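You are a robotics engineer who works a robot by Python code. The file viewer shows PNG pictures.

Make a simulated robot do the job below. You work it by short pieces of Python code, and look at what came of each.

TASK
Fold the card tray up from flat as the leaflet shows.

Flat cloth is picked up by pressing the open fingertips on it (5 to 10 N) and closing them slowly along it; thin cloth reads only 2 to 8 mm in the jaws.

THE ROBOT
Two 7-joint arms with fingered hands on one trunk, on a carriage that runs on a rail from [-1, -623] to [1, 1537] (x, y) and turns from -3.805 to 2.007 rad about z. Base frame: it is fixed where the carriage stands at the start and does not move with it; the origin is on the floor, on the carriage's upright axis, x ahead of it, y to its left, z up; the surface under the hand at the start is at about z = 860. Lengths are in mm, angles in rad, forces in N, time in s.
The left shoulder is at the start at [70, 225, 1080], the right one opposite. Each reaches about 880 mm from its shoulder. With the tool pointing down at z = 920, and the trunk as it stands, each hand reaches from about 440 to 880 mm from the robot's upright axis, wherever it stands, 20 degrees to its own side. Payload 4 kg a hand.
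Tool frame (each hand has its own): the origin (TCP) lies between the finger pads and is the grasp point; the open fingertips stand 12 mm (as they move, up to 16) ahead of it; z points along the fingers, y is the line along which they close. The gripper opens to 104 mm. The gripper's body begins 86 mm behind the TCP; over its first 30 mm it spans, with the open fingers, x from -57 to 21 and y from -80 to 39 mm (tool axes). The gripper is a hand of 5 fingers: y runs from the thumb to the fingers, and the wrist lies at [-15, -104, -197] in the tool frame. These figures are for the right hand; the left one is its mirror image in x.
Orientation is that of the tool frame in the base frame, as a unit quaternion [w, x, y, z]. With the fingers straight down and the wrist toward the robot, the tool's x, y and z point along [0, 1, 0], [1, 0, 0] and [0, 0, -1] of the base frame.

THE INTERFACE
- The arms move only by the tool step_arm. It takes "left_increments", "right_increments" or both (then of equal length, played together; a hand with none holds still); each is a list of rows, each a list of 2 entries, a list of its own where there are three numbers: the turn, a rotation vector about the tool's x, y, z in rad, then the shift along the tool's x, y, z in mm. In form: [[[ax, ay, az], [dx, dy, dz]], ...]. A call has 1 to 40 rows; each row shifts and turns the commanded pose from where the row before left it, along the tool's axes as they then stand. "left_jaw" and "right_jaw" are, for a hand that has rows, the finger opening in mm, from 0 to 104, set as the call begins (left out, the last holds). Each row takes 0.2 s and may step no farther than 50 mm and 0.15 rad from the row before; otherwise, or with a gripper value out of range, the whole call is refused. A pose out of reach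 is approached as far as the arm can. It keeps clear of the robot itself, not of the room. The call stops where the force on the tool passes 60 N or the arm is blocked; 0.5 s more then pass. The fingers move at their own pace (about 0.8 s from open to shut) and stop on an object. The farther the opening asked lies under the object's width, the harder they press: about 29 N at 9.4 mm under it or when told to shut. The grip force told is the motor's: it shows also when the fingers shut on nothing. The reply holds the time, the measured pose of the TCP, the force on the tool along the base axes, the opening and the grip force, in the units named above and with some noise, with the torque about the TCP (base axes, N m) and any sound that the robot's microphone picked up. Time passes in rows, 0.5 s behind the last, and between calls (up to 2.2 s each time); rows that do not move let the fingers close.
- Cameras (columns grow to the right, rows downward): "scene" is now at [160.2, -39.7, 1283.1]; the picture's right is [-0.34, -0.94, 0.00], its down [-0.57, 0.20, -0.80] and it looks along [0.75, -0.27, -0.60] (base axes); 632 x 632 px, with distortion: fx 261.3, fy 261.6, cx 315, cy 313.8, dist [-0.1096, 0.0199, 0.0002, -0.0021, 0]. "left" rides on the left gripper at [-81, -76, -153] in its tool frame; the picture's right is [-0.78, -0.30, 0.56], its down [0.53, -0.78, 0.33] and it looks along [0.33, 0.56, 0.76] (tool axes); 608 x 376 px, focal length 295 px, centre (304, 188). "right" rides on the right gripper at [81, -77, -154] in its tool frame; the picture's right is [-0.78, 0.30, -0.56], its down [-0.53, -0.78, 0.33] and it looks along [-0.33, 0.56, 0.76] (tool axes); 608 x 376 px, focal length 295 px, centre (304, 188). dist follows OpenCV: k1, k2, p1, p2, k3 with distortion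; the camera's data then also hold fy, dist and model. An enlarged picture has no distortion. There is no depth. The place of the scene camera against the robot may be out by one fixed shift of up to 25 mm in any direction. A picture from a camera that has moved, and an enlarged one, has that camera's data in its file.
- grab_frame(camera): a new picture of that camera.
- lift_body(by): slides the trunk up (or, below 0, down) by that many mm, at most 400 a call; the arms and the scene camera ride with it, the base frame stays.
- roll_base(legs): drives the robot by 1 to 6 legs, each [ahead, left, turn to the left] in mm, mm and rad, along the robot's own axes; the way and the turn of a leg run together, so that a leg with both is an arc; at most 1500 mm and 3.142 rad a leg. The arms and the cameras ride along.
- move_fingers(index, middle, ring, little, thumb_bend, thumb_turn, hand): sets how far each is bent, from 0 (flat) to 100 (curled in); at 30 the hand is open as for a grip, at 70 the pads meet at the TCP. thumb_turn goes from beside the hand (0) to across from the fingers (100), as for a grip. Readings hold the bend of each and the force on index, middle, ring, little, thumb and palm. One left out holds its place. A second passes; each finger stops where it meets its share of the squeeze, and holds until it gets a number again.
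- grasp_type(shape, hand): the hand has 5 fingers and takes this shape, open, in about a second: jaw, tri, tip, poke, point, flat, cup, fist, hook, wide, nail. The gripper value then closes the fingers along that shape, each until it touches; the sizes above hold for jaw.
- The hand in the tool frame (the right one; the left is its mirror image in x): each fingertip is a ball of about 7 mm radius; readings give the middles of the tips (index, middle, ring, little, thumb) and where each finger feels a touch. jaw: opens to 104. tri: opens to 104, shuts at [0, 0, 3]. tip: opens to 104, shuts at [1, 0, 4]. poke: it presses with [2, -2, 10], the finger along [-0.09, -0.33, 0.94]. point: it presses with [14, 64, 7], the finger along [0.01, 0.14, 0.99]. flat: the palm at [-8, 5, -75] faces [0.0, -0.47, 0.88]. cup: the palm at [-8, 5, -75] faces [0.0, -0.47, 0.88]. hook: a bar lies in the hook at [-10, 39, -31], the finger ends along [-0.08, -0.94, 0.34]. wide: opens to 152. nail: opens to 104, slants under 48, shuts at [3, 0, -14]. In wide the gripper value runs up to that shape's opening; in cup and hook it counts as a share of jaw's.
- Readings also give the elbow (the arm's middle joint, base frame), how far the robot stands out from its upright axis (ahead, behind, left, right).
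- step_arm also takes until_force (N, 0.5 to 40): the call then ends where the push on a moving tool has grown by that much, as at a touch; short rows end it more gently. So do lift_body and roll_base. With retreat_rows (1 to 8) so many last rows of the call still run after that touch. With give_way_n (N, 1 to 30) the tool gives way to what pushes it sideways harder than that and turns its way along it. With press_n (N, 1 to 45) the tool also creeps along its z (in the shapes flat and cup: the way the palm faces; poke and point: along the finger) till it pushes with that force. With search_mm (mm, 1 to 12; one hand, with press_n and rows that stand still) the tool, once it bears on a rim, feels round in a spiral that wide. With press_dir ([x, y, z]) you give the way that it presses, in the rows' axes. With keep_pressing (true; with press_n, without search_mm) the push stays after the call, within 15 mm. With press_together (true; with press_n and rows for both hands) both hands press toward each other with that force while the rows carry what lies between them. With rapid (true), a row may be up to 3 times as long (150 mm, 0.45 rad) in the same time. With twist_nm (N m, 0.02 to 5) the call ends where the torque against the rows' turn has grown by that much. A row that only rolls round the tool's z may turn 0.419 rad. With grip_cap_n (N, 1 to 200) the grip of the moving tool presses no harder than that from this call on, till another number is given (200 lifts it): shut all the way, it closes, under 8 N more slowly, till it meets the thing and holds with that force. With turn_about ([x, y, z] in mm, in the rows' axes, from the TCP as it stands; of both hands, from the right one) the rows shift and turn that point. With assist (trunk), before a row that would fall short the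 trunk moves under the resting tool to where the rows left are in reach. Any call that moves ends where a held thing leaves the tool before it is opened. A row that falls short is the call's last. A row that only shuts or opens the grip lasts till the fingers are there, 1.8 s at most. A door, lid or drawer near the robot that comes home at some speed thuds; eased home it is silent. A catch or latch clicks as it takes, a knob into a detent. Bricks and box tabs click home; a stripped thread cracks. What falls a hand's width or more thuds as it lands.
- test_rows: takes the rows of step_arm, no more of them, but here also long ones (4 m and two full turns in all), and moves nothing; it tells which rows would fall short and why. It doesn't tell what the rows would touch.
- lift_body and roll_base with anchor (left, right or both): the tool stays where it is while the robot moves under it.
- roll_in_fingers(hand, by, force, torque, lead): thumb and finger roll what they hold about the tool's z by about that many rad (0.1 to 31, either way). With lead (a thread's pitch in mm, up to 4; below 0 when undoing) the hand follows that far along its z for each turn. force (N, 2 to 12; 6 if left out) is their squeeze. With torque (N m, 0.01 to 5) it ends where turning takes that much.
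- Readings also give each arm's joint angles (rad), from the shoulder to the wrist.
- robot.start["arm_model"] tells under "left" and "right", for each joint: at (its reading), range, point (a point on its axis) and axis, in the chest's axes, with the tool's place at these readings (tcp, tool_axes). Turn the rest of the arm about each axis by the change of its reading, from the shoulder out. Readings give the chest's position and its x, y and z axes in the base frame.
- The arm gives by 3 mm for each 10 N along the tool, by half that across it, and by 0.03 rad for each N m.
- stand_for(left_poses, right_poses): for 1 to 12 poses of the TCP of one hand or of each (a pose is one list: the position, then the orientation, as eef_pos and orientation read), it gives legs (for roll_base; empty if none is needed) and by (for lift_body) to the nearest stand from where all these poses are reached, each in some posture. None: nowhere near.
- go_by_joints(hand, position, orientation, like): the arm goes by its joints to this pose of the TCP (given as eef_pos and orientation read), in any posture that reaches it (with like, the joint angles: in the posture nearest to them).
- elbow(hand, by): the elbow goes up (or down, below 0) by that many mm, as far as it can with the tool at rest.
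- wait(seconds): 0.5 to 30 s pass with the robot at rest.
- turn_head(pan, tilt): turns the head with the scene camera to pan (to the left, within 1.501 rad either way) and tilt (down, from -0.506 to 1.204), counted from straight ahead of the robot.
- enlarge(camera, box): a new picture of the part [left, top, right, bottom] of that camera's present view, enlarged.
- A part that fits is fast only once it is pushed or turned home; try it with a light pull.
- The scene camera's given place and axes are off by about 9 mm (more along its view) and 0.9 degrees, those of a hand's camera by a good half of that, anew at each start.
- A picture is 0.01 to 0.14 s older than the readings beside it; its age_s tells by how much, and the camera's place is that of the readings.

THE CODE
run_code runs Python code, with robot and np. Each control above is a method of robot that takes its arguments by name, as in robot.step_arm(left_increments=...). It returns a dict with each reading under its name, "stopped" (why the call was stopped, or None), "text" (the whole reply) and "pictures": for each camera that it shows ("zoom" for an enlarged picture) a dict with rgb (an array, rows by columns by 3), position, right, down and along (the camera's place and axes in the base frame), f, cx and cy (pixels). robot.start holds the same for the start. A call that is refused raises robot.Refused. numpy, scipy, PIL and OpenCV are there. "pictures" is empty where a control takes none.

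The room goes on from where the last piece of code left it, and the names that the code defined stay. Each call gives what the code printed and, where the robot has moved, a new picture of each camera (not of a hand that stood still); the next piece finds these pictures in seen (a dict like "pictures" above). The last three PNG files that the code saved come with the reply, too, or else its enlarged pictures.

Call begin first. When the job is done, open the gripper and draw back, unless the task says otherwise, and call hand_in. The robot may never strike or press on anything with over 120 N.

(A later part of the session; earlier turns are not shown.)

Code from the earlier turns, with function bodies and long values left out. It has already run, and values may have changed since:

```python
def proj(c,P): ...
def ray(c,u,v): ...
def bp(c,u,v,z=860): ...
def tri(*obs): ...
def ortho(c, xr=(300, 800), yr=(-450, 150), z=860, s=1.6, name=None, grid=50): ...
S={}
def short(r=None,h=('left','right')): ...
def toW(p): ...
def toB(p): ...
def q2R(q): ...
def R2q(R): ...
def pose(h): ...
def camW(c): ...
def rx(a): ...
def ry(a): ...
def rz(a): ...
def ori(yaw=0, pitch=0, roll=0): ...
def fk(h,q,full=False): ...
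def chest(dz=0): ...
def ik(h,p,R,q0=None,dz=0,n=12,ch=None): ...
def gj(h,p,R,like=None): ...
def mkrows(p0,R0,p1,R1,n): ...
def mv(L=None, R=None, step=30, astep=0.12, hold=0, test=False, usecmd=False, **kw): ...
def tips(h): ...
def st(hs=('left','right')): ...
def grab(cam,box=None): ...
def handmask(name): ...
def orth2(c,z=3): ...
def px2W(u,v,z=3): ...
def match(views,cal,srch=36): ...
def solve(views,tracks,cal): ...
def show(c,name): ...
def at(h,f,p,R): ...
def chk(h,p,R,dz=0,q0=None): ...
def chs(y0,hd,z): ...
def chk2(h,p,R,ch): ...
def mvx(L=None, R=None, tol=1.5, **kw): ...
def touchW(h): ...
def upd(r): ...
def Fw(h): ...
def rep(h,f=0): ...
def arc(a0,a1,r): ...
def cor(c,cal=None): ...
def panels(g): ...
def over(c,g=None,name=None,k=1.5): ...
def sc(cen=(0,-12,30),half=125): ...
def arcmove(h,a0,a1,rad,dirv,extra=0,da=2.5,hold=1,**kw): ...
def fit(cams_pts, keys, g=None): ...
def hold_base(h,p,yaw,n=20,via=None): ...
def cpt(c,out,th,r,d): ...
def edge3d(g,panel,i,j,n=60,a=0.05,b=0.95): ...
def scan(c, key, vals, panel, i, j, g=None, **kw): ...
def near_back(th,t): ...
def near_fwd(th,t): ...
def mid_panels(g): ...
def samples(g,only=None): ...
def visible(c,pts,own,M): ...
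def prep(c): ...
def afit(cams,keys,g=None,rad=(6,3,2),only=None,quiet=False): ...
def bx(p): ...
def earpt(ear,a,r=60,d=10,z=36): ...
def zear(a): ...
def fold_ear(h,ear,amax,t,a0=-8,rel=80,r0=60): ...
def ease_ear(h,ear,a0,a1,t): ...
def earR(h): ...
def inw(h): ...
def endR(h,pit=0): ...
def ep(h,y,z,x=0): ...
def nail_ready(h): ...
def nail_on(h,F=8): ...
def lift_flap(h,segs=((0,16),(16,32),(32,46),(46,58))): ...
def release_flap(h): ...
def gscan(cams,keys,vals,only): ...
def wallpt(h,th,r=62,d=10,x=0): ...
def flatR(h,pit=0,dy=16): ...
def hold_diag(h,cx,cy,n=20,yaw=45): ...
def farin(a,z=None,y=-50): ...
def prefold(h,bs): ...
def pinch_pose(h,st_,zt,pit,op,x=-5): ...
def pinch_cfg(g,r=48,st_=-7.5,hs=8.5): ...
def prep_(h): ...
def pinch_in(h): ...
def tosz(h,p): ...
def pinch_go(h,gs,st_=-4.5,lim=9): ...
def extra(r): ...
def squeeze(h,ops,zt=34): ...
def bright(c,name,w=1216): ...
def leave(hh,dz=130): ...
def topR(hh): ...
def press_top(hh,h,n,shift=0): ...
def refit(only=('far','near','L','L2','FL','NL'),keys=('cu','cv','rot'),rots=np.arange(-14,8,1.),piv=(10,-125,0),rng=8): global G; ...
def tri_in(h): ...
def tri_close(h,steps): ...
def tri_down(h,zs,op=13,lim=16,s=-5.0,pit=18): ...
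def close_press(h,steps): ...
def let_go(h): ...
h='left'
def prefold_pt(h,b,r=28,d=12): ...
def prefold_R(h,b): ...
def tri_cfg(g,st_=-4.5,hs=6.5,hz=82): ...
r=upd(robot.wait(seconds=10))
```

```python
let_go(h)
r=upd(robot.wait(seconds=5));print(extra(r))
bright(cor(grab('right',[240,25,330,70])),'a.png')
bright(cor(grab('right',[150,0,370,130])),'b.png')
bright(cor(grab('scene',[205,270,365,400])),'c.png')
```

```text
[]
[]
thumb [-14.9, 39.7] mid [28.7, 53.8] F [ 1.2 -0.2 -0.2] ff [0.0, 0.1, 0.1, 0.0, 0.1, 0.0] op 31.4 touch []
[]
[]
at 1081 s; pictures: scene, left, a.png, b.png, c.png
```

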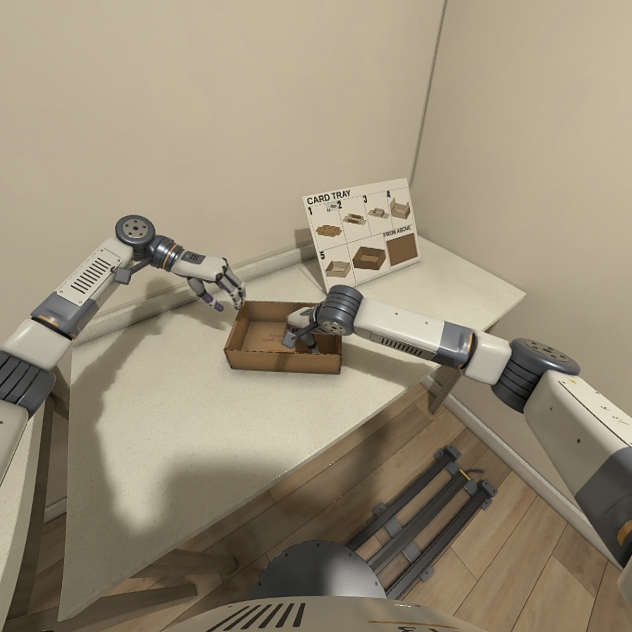

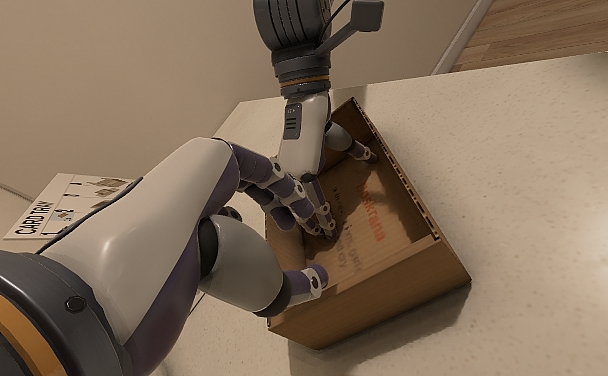

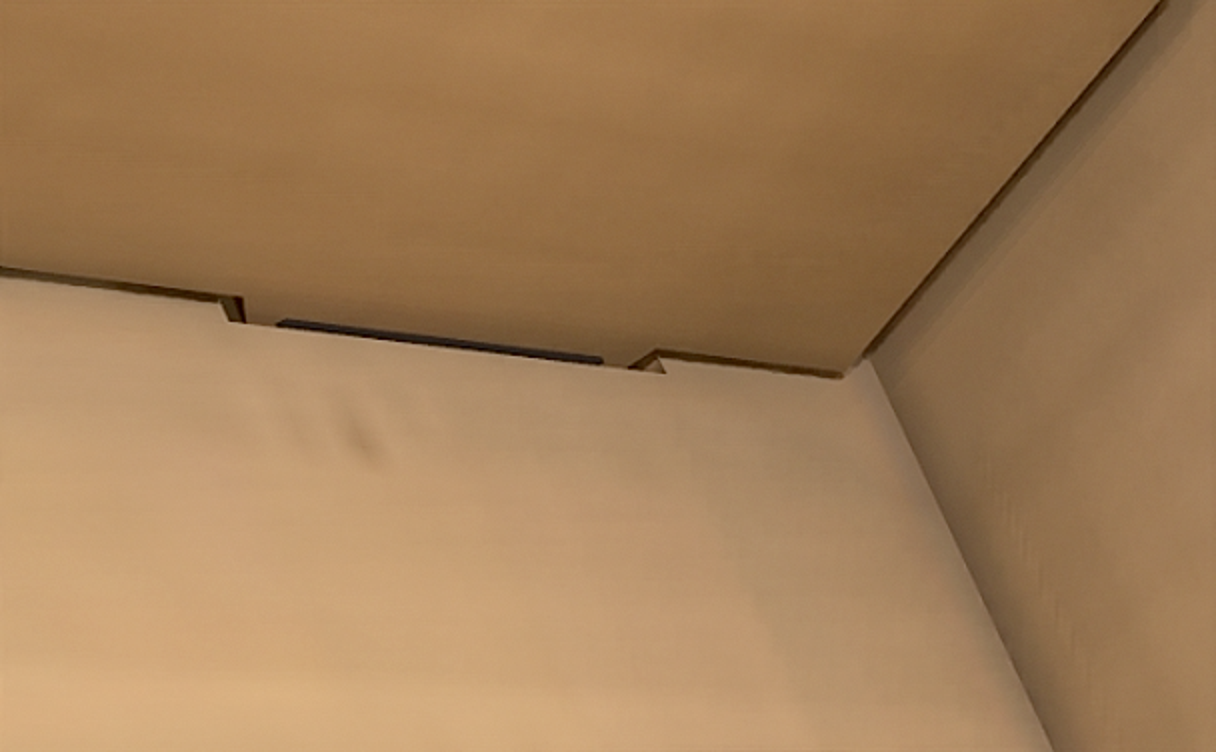

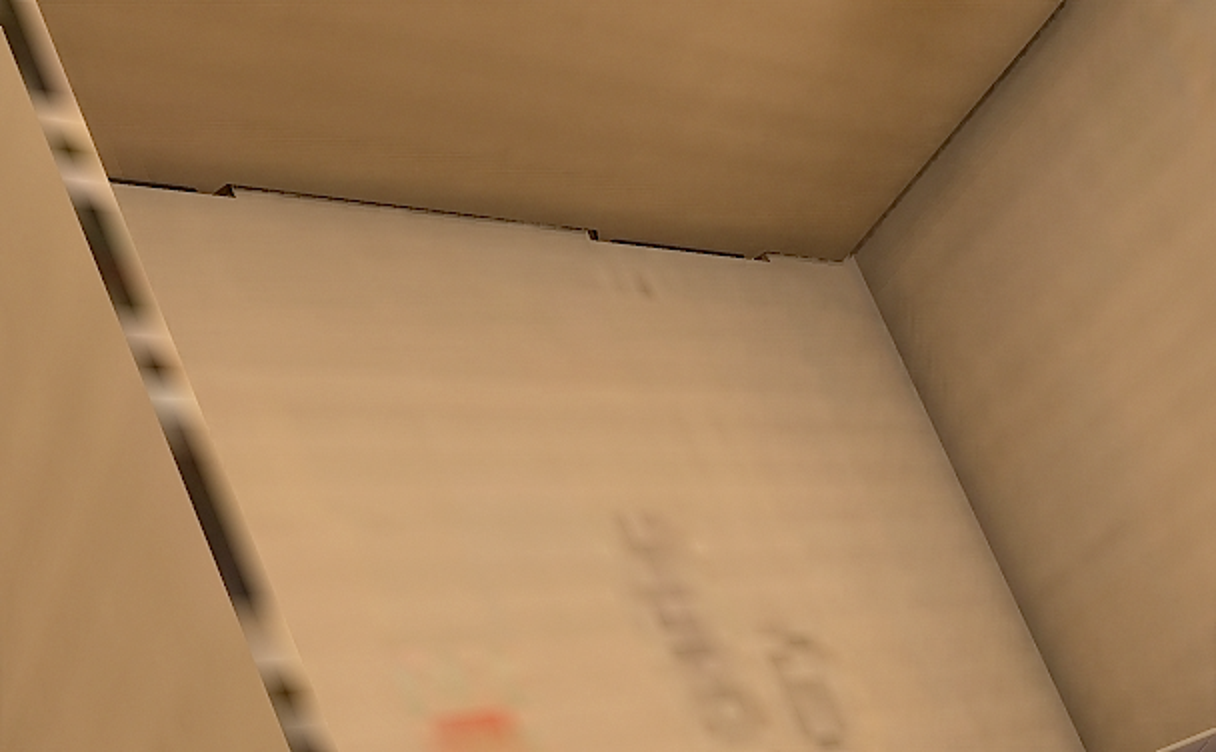

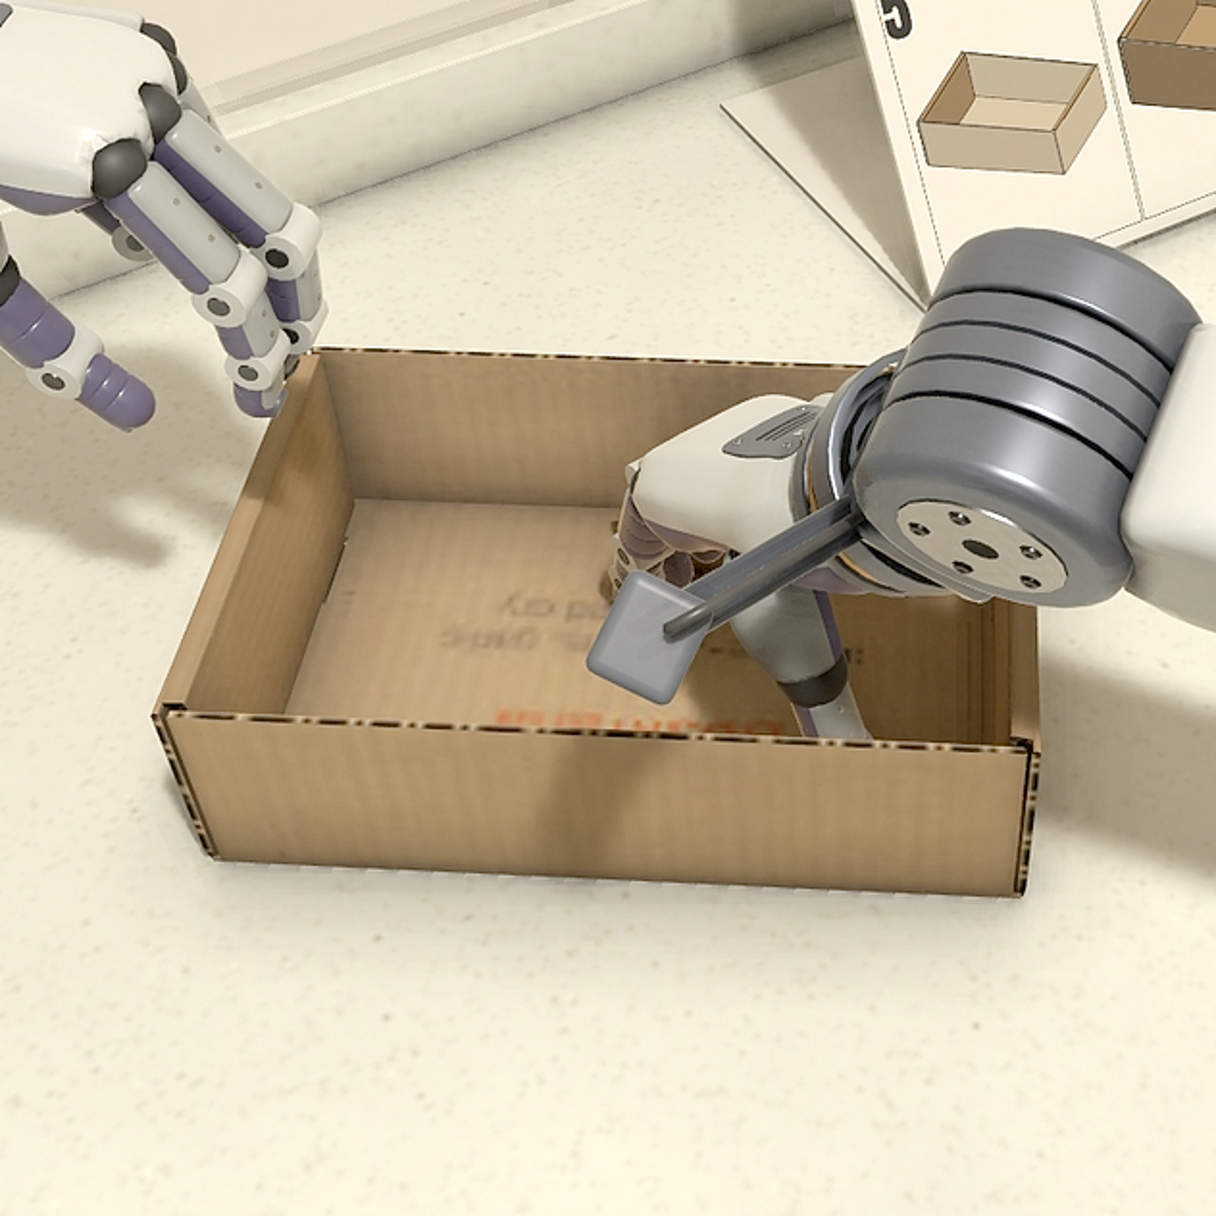

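```python
leave('right',190)
print(pose('right')[0],pose('left')[0],Fw('right'),Fw('left'))
r=upd(robot.wait(seconds=3));print(extra(r))
bright(cor(grab('left',[250,80,490,300])),'a.png')
bright(cor(grab('right')),'b.png')
bright(cor(grab('scene',[205,270,365,400])),'c.png')
```

```text
[  2.14 -45.95 184.5 ] [ 12.   112.64 139.5 ] [-0.6 -0.3  0.7] [-0.8 -0.6  0.3]
[]
at 1087 s; pictures: scene, right, a.png, b.png, c.png
```

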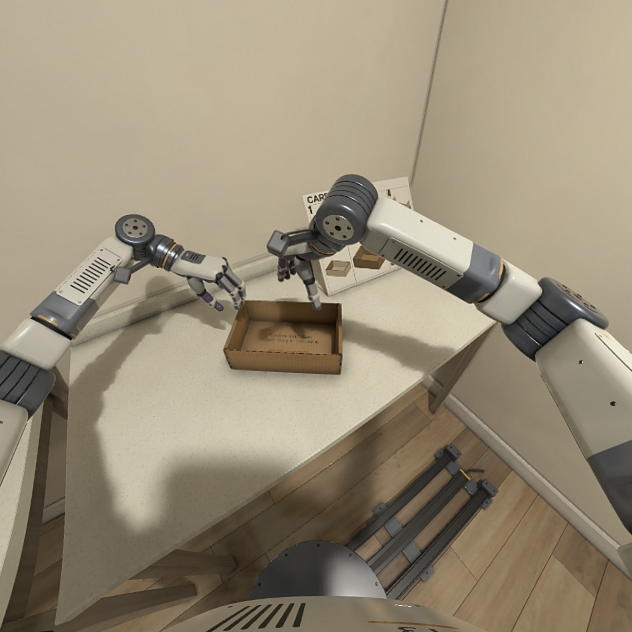

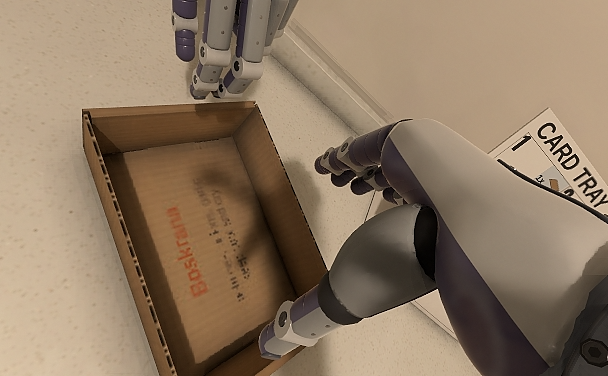

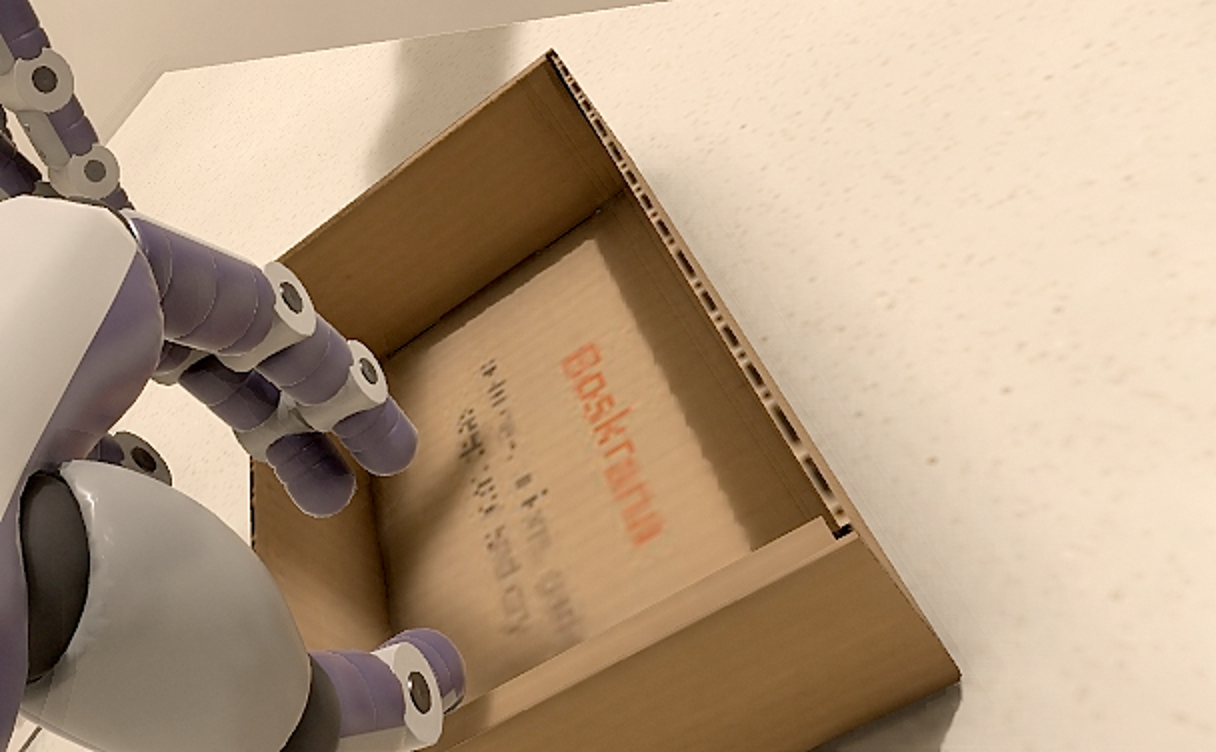

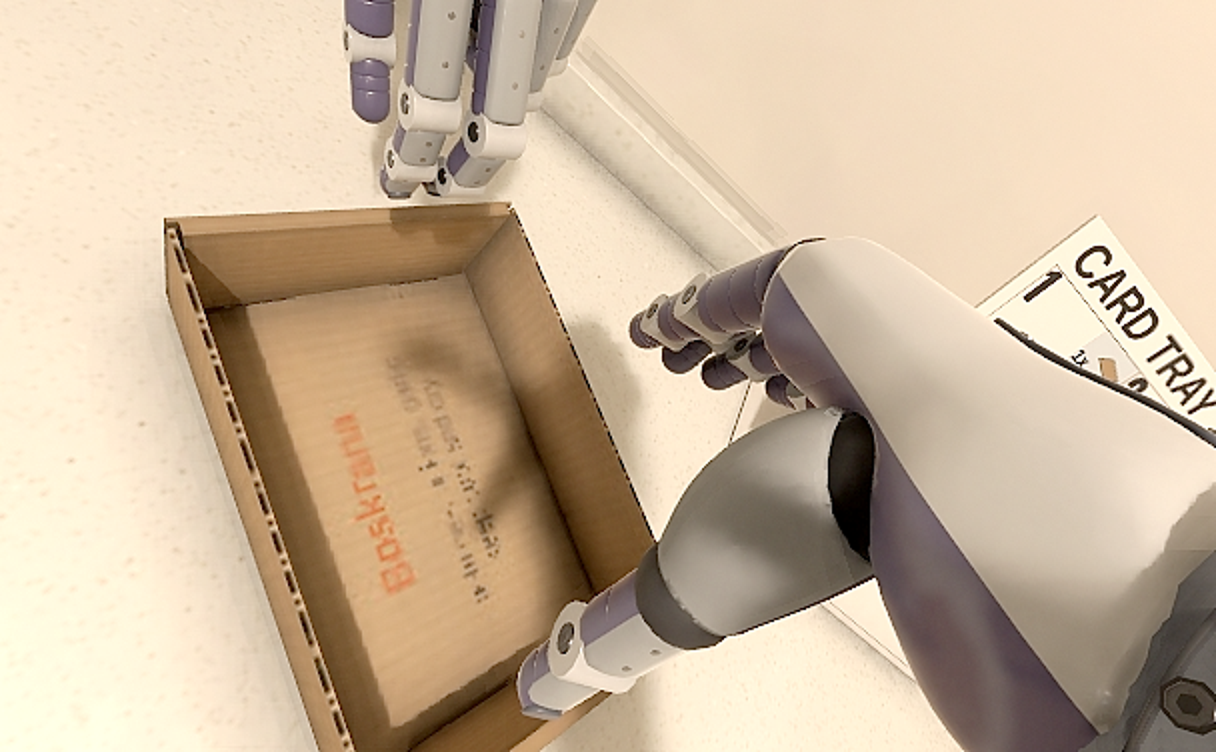

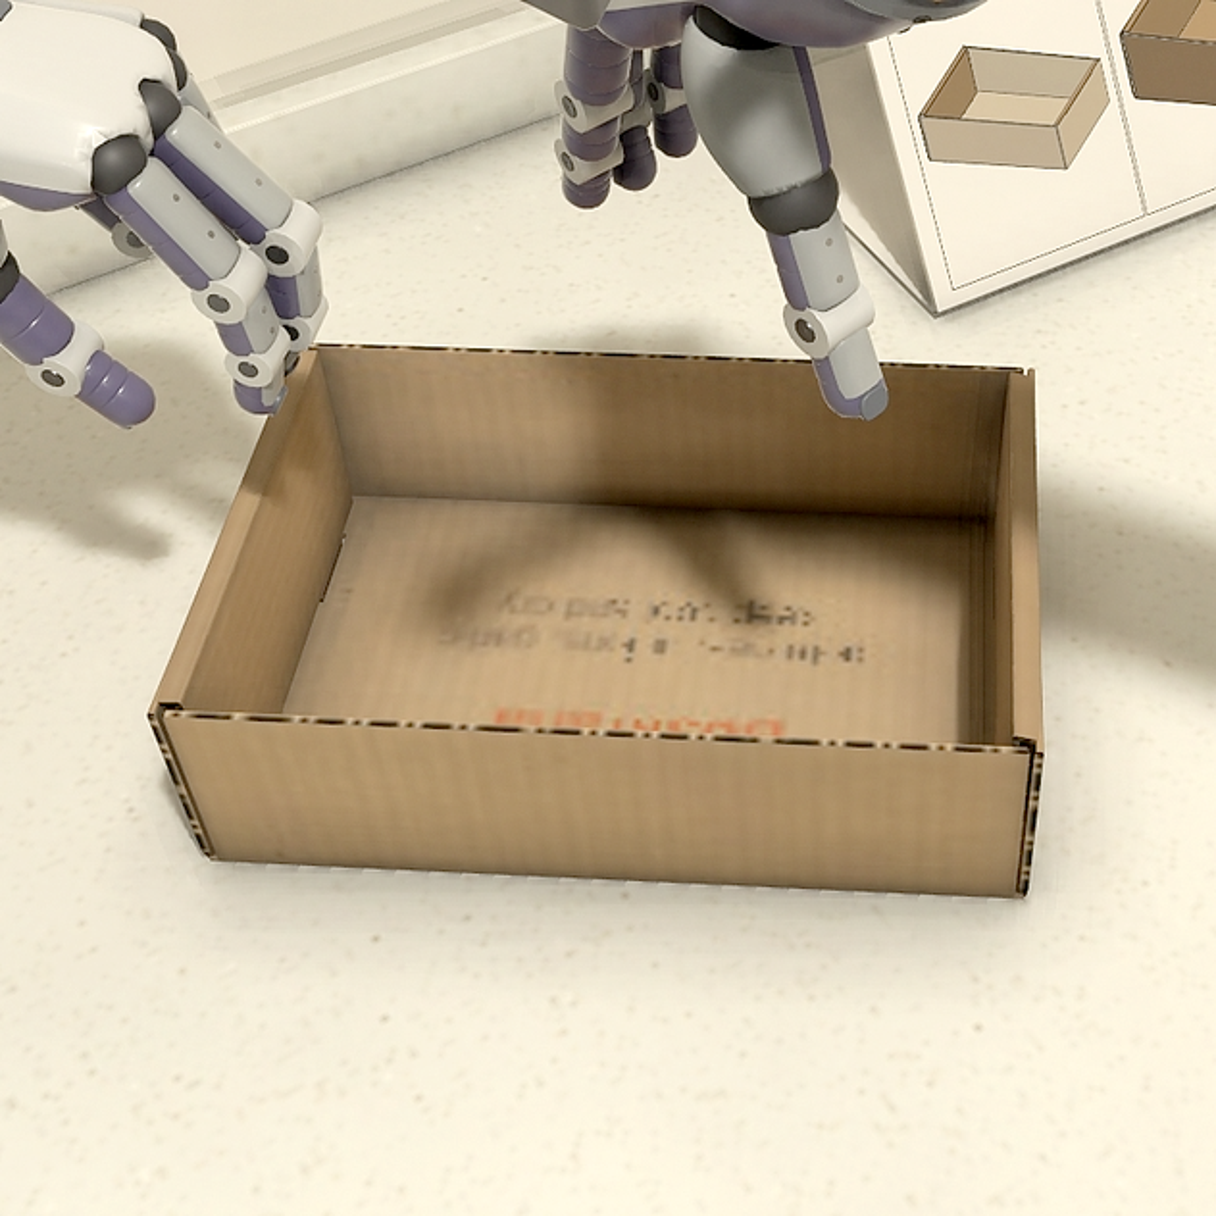

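```python
im=cor(grab('left',[325,120,415,195]))
bright(im,'a.png')
pl,Ql=pose('left');pr,Qr=pose('right')
r=mv(L=[(pl+[0,0,90],None),(np.array([-60,200,230.]),None)],R=[(pr+[0,0,45],None),(np.array([-70,-190,230.]),None)],step=25,test=True)
```

```text
every row is in reach
left fingertips at the last pose, as now bent (base frame): [[568.0, -5.0, 1095.0], [583.0, -15.0, 1095.0], [624.0, 12.0, 1142.0], [634.0, 8.0, 1148.0], [602.0, 26.0, 1081.0]]
right fingertips at the last pose, as now bent (base frame): [[424.0, -302.0, 1089.0], [426.0, -319.0, 1088.0], [429.0, -335.0, 1092.0], [426.0, -351.0, 1110.0], [307.0, -317.0, 1088.0]]
at 1087 s; pictures: scene, a.png
```

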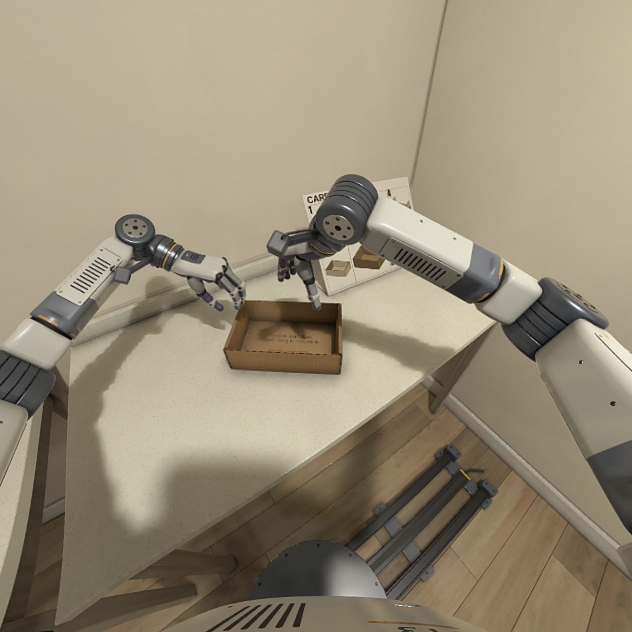

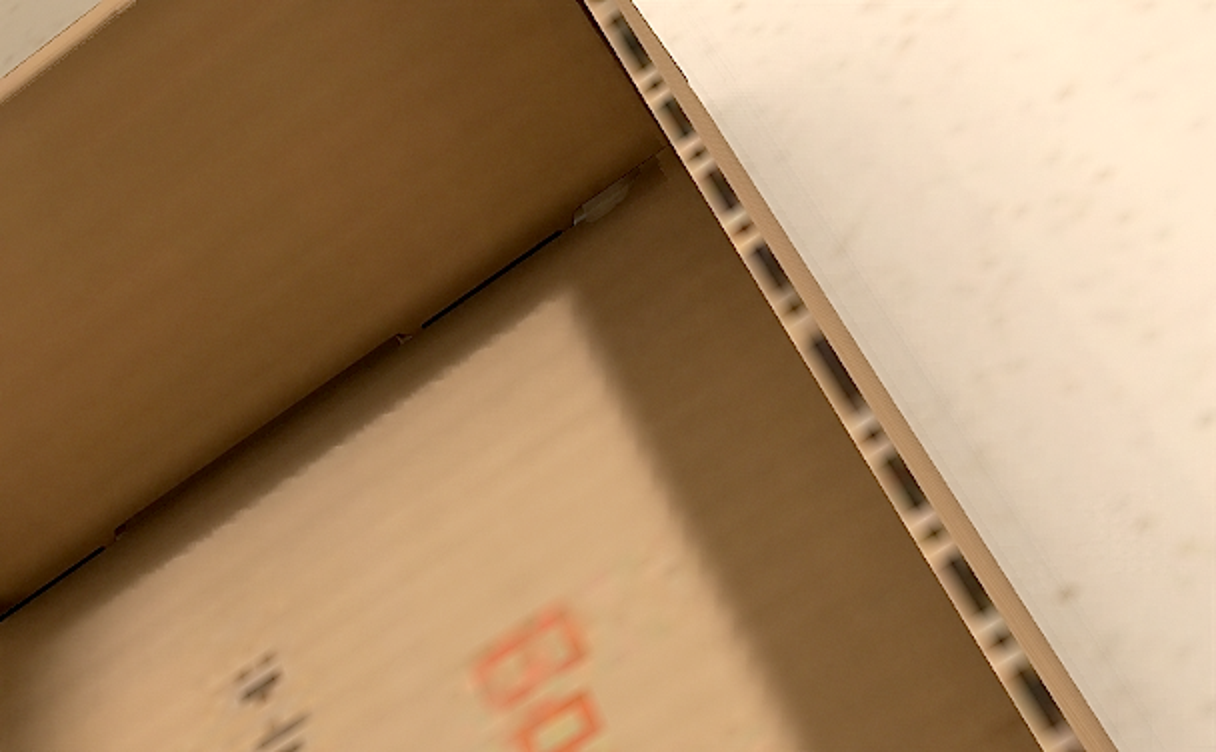

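```python
r=mv(L=[(pl+[0,0,90],None),(np.array([-50,150,240.]),None)],R=[(pr+[0,0,45],None),(np.array([-70,-170,240.]),None)],step=20,hold=1);print(extra(r))
r=mv(L=(None,None),hold=4,left_jaw=104);print(extra(r))
r=upd(robot.wait(seconds=20));print(extra(r))
print(pose('right')[0],pose('left')[0],Fw('right'),Fw('left'))
bright(cor(grab('scene',[295,170,435,300])),'a.png')
bright(cor(grab('scene',[205,270,365,400])),'c.png')
```

```text
[]
[]
[]
[ -68.98 -170.7   241.  ] [-53.28 150.64 240.3 ] [-0.5  0.  -0.7] [-0.3  0.9  0.3]
at 1117 s; pictures: scene, right, left, a.png, c.png
```

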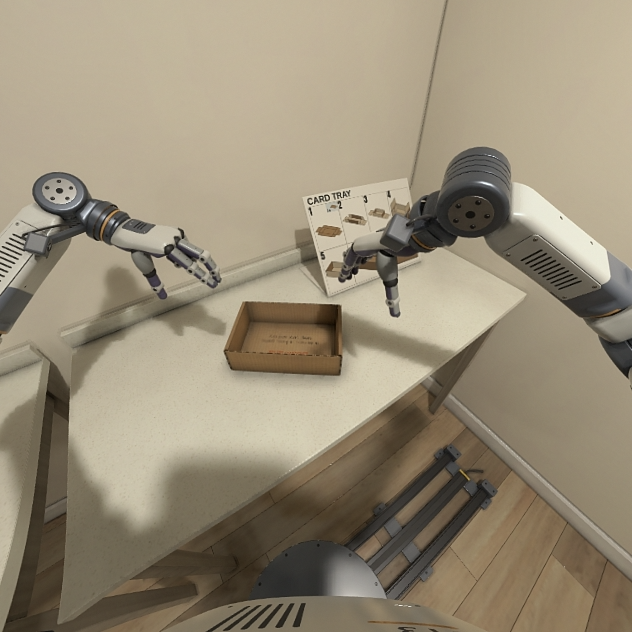

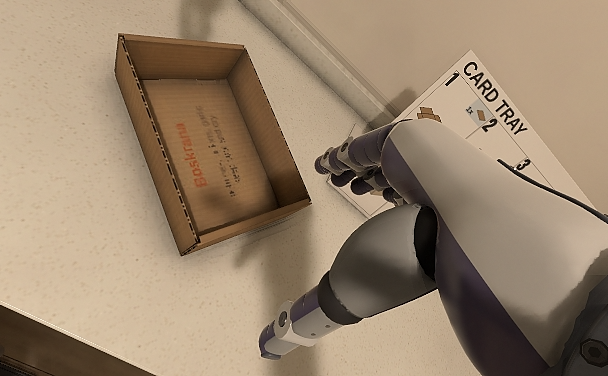

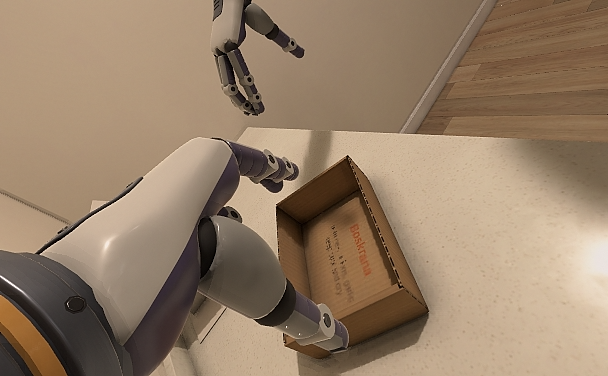

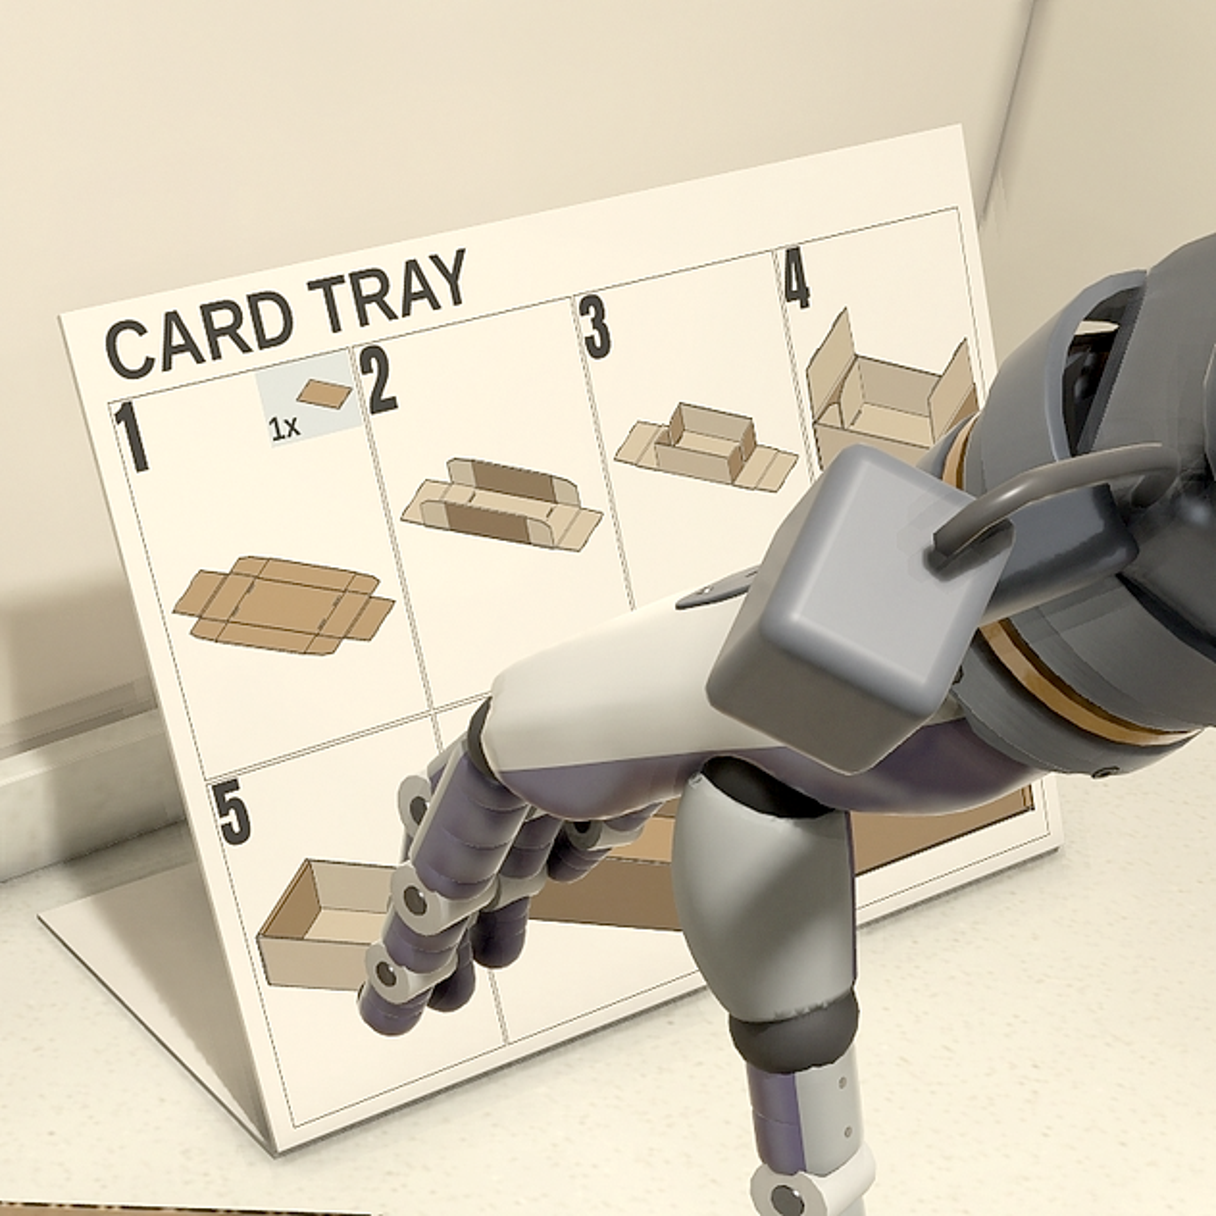

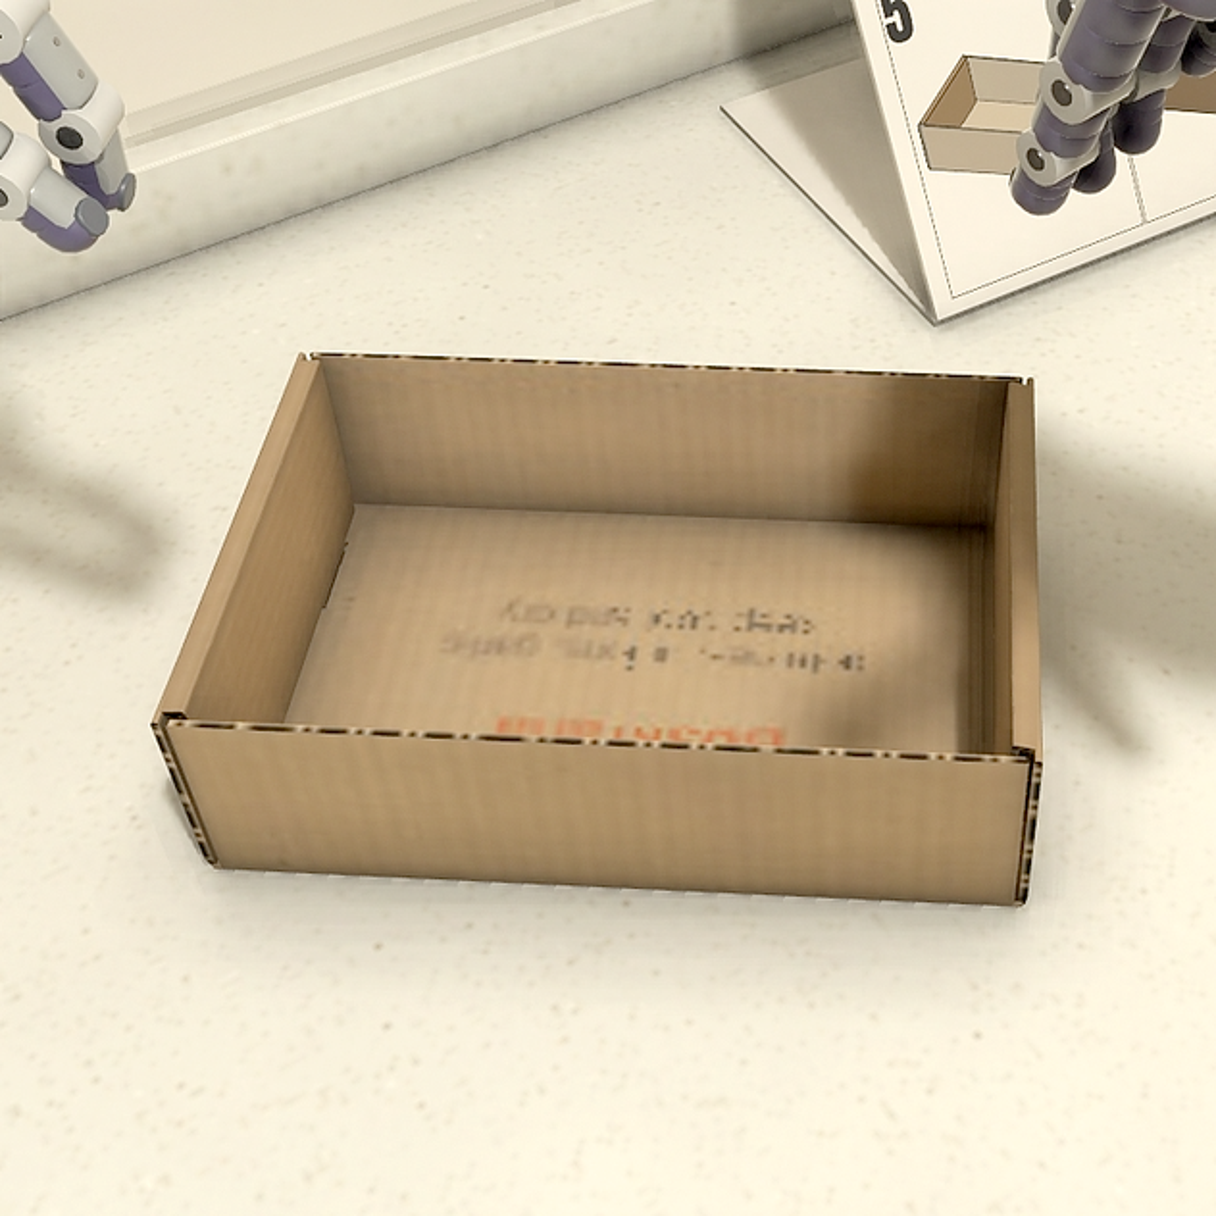

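```python
bright(cor(grab('right',[105,20,265,120])),'a.png')
bright(cor(grab('left',[265,145,425,245])),'b.png')
```

```text
at 1117 s; pictures: a.png, b.png
```

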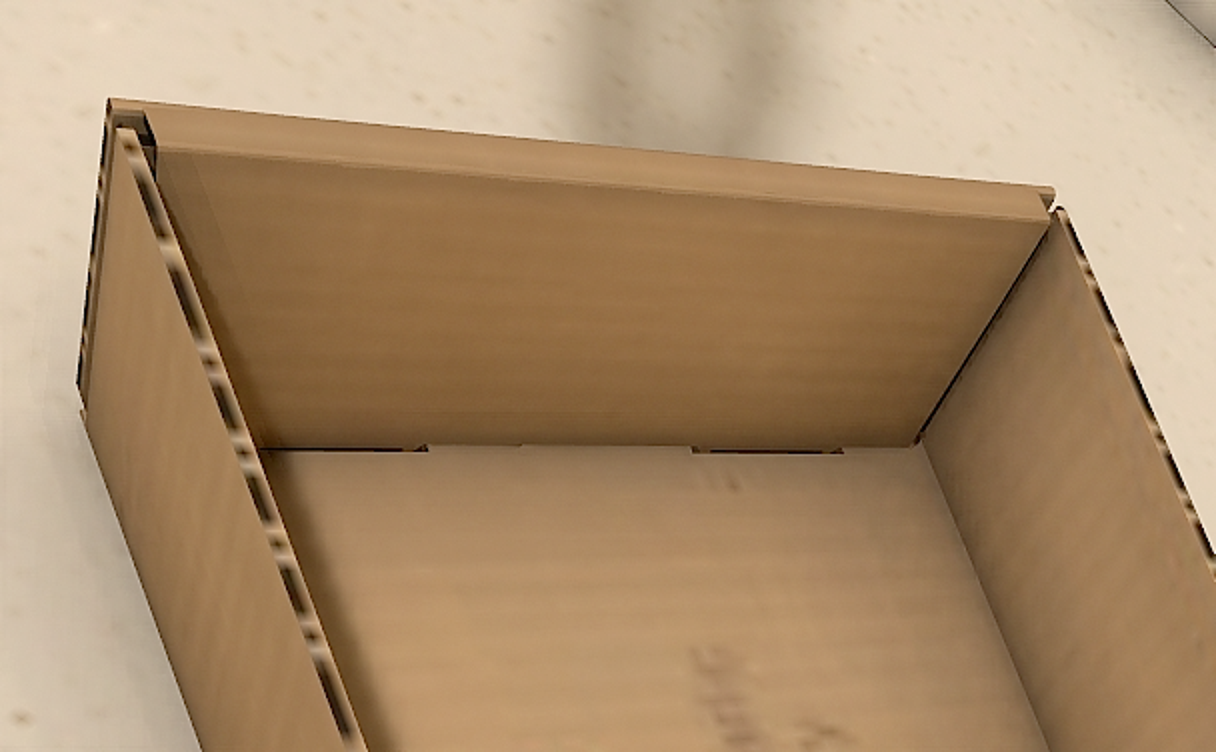

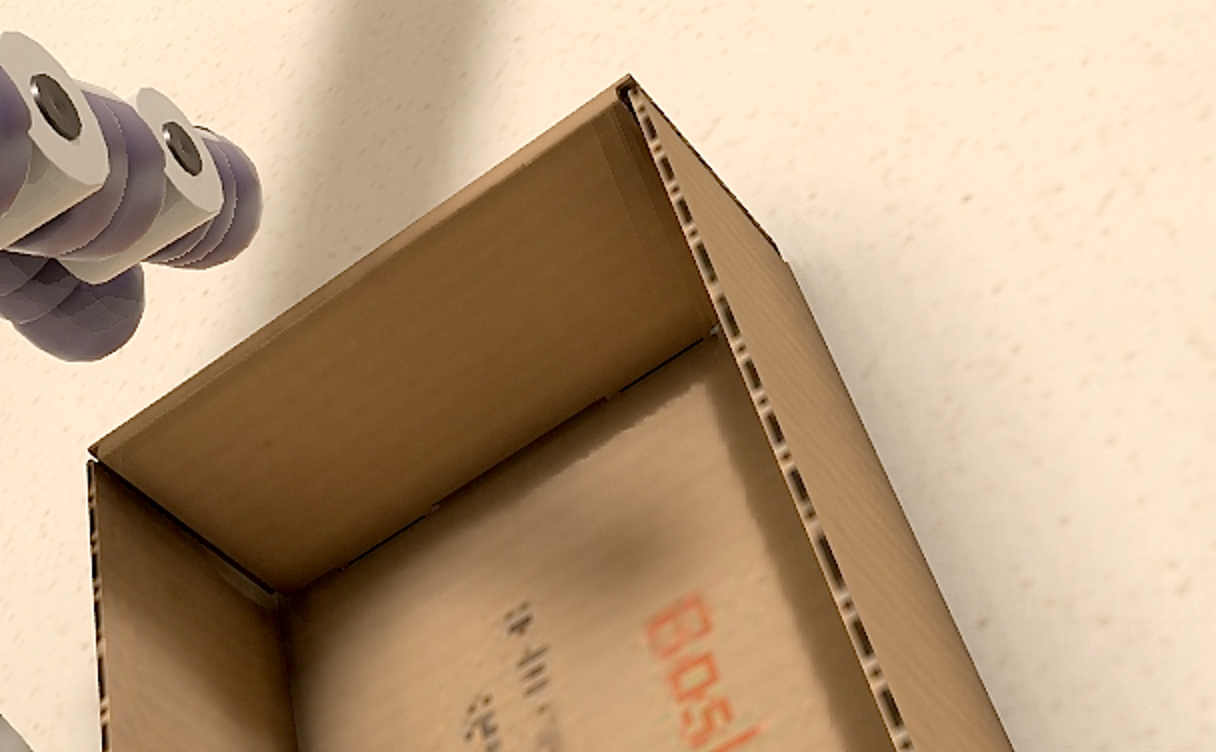

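Request:
hand_in()

```text
Handed in.
```

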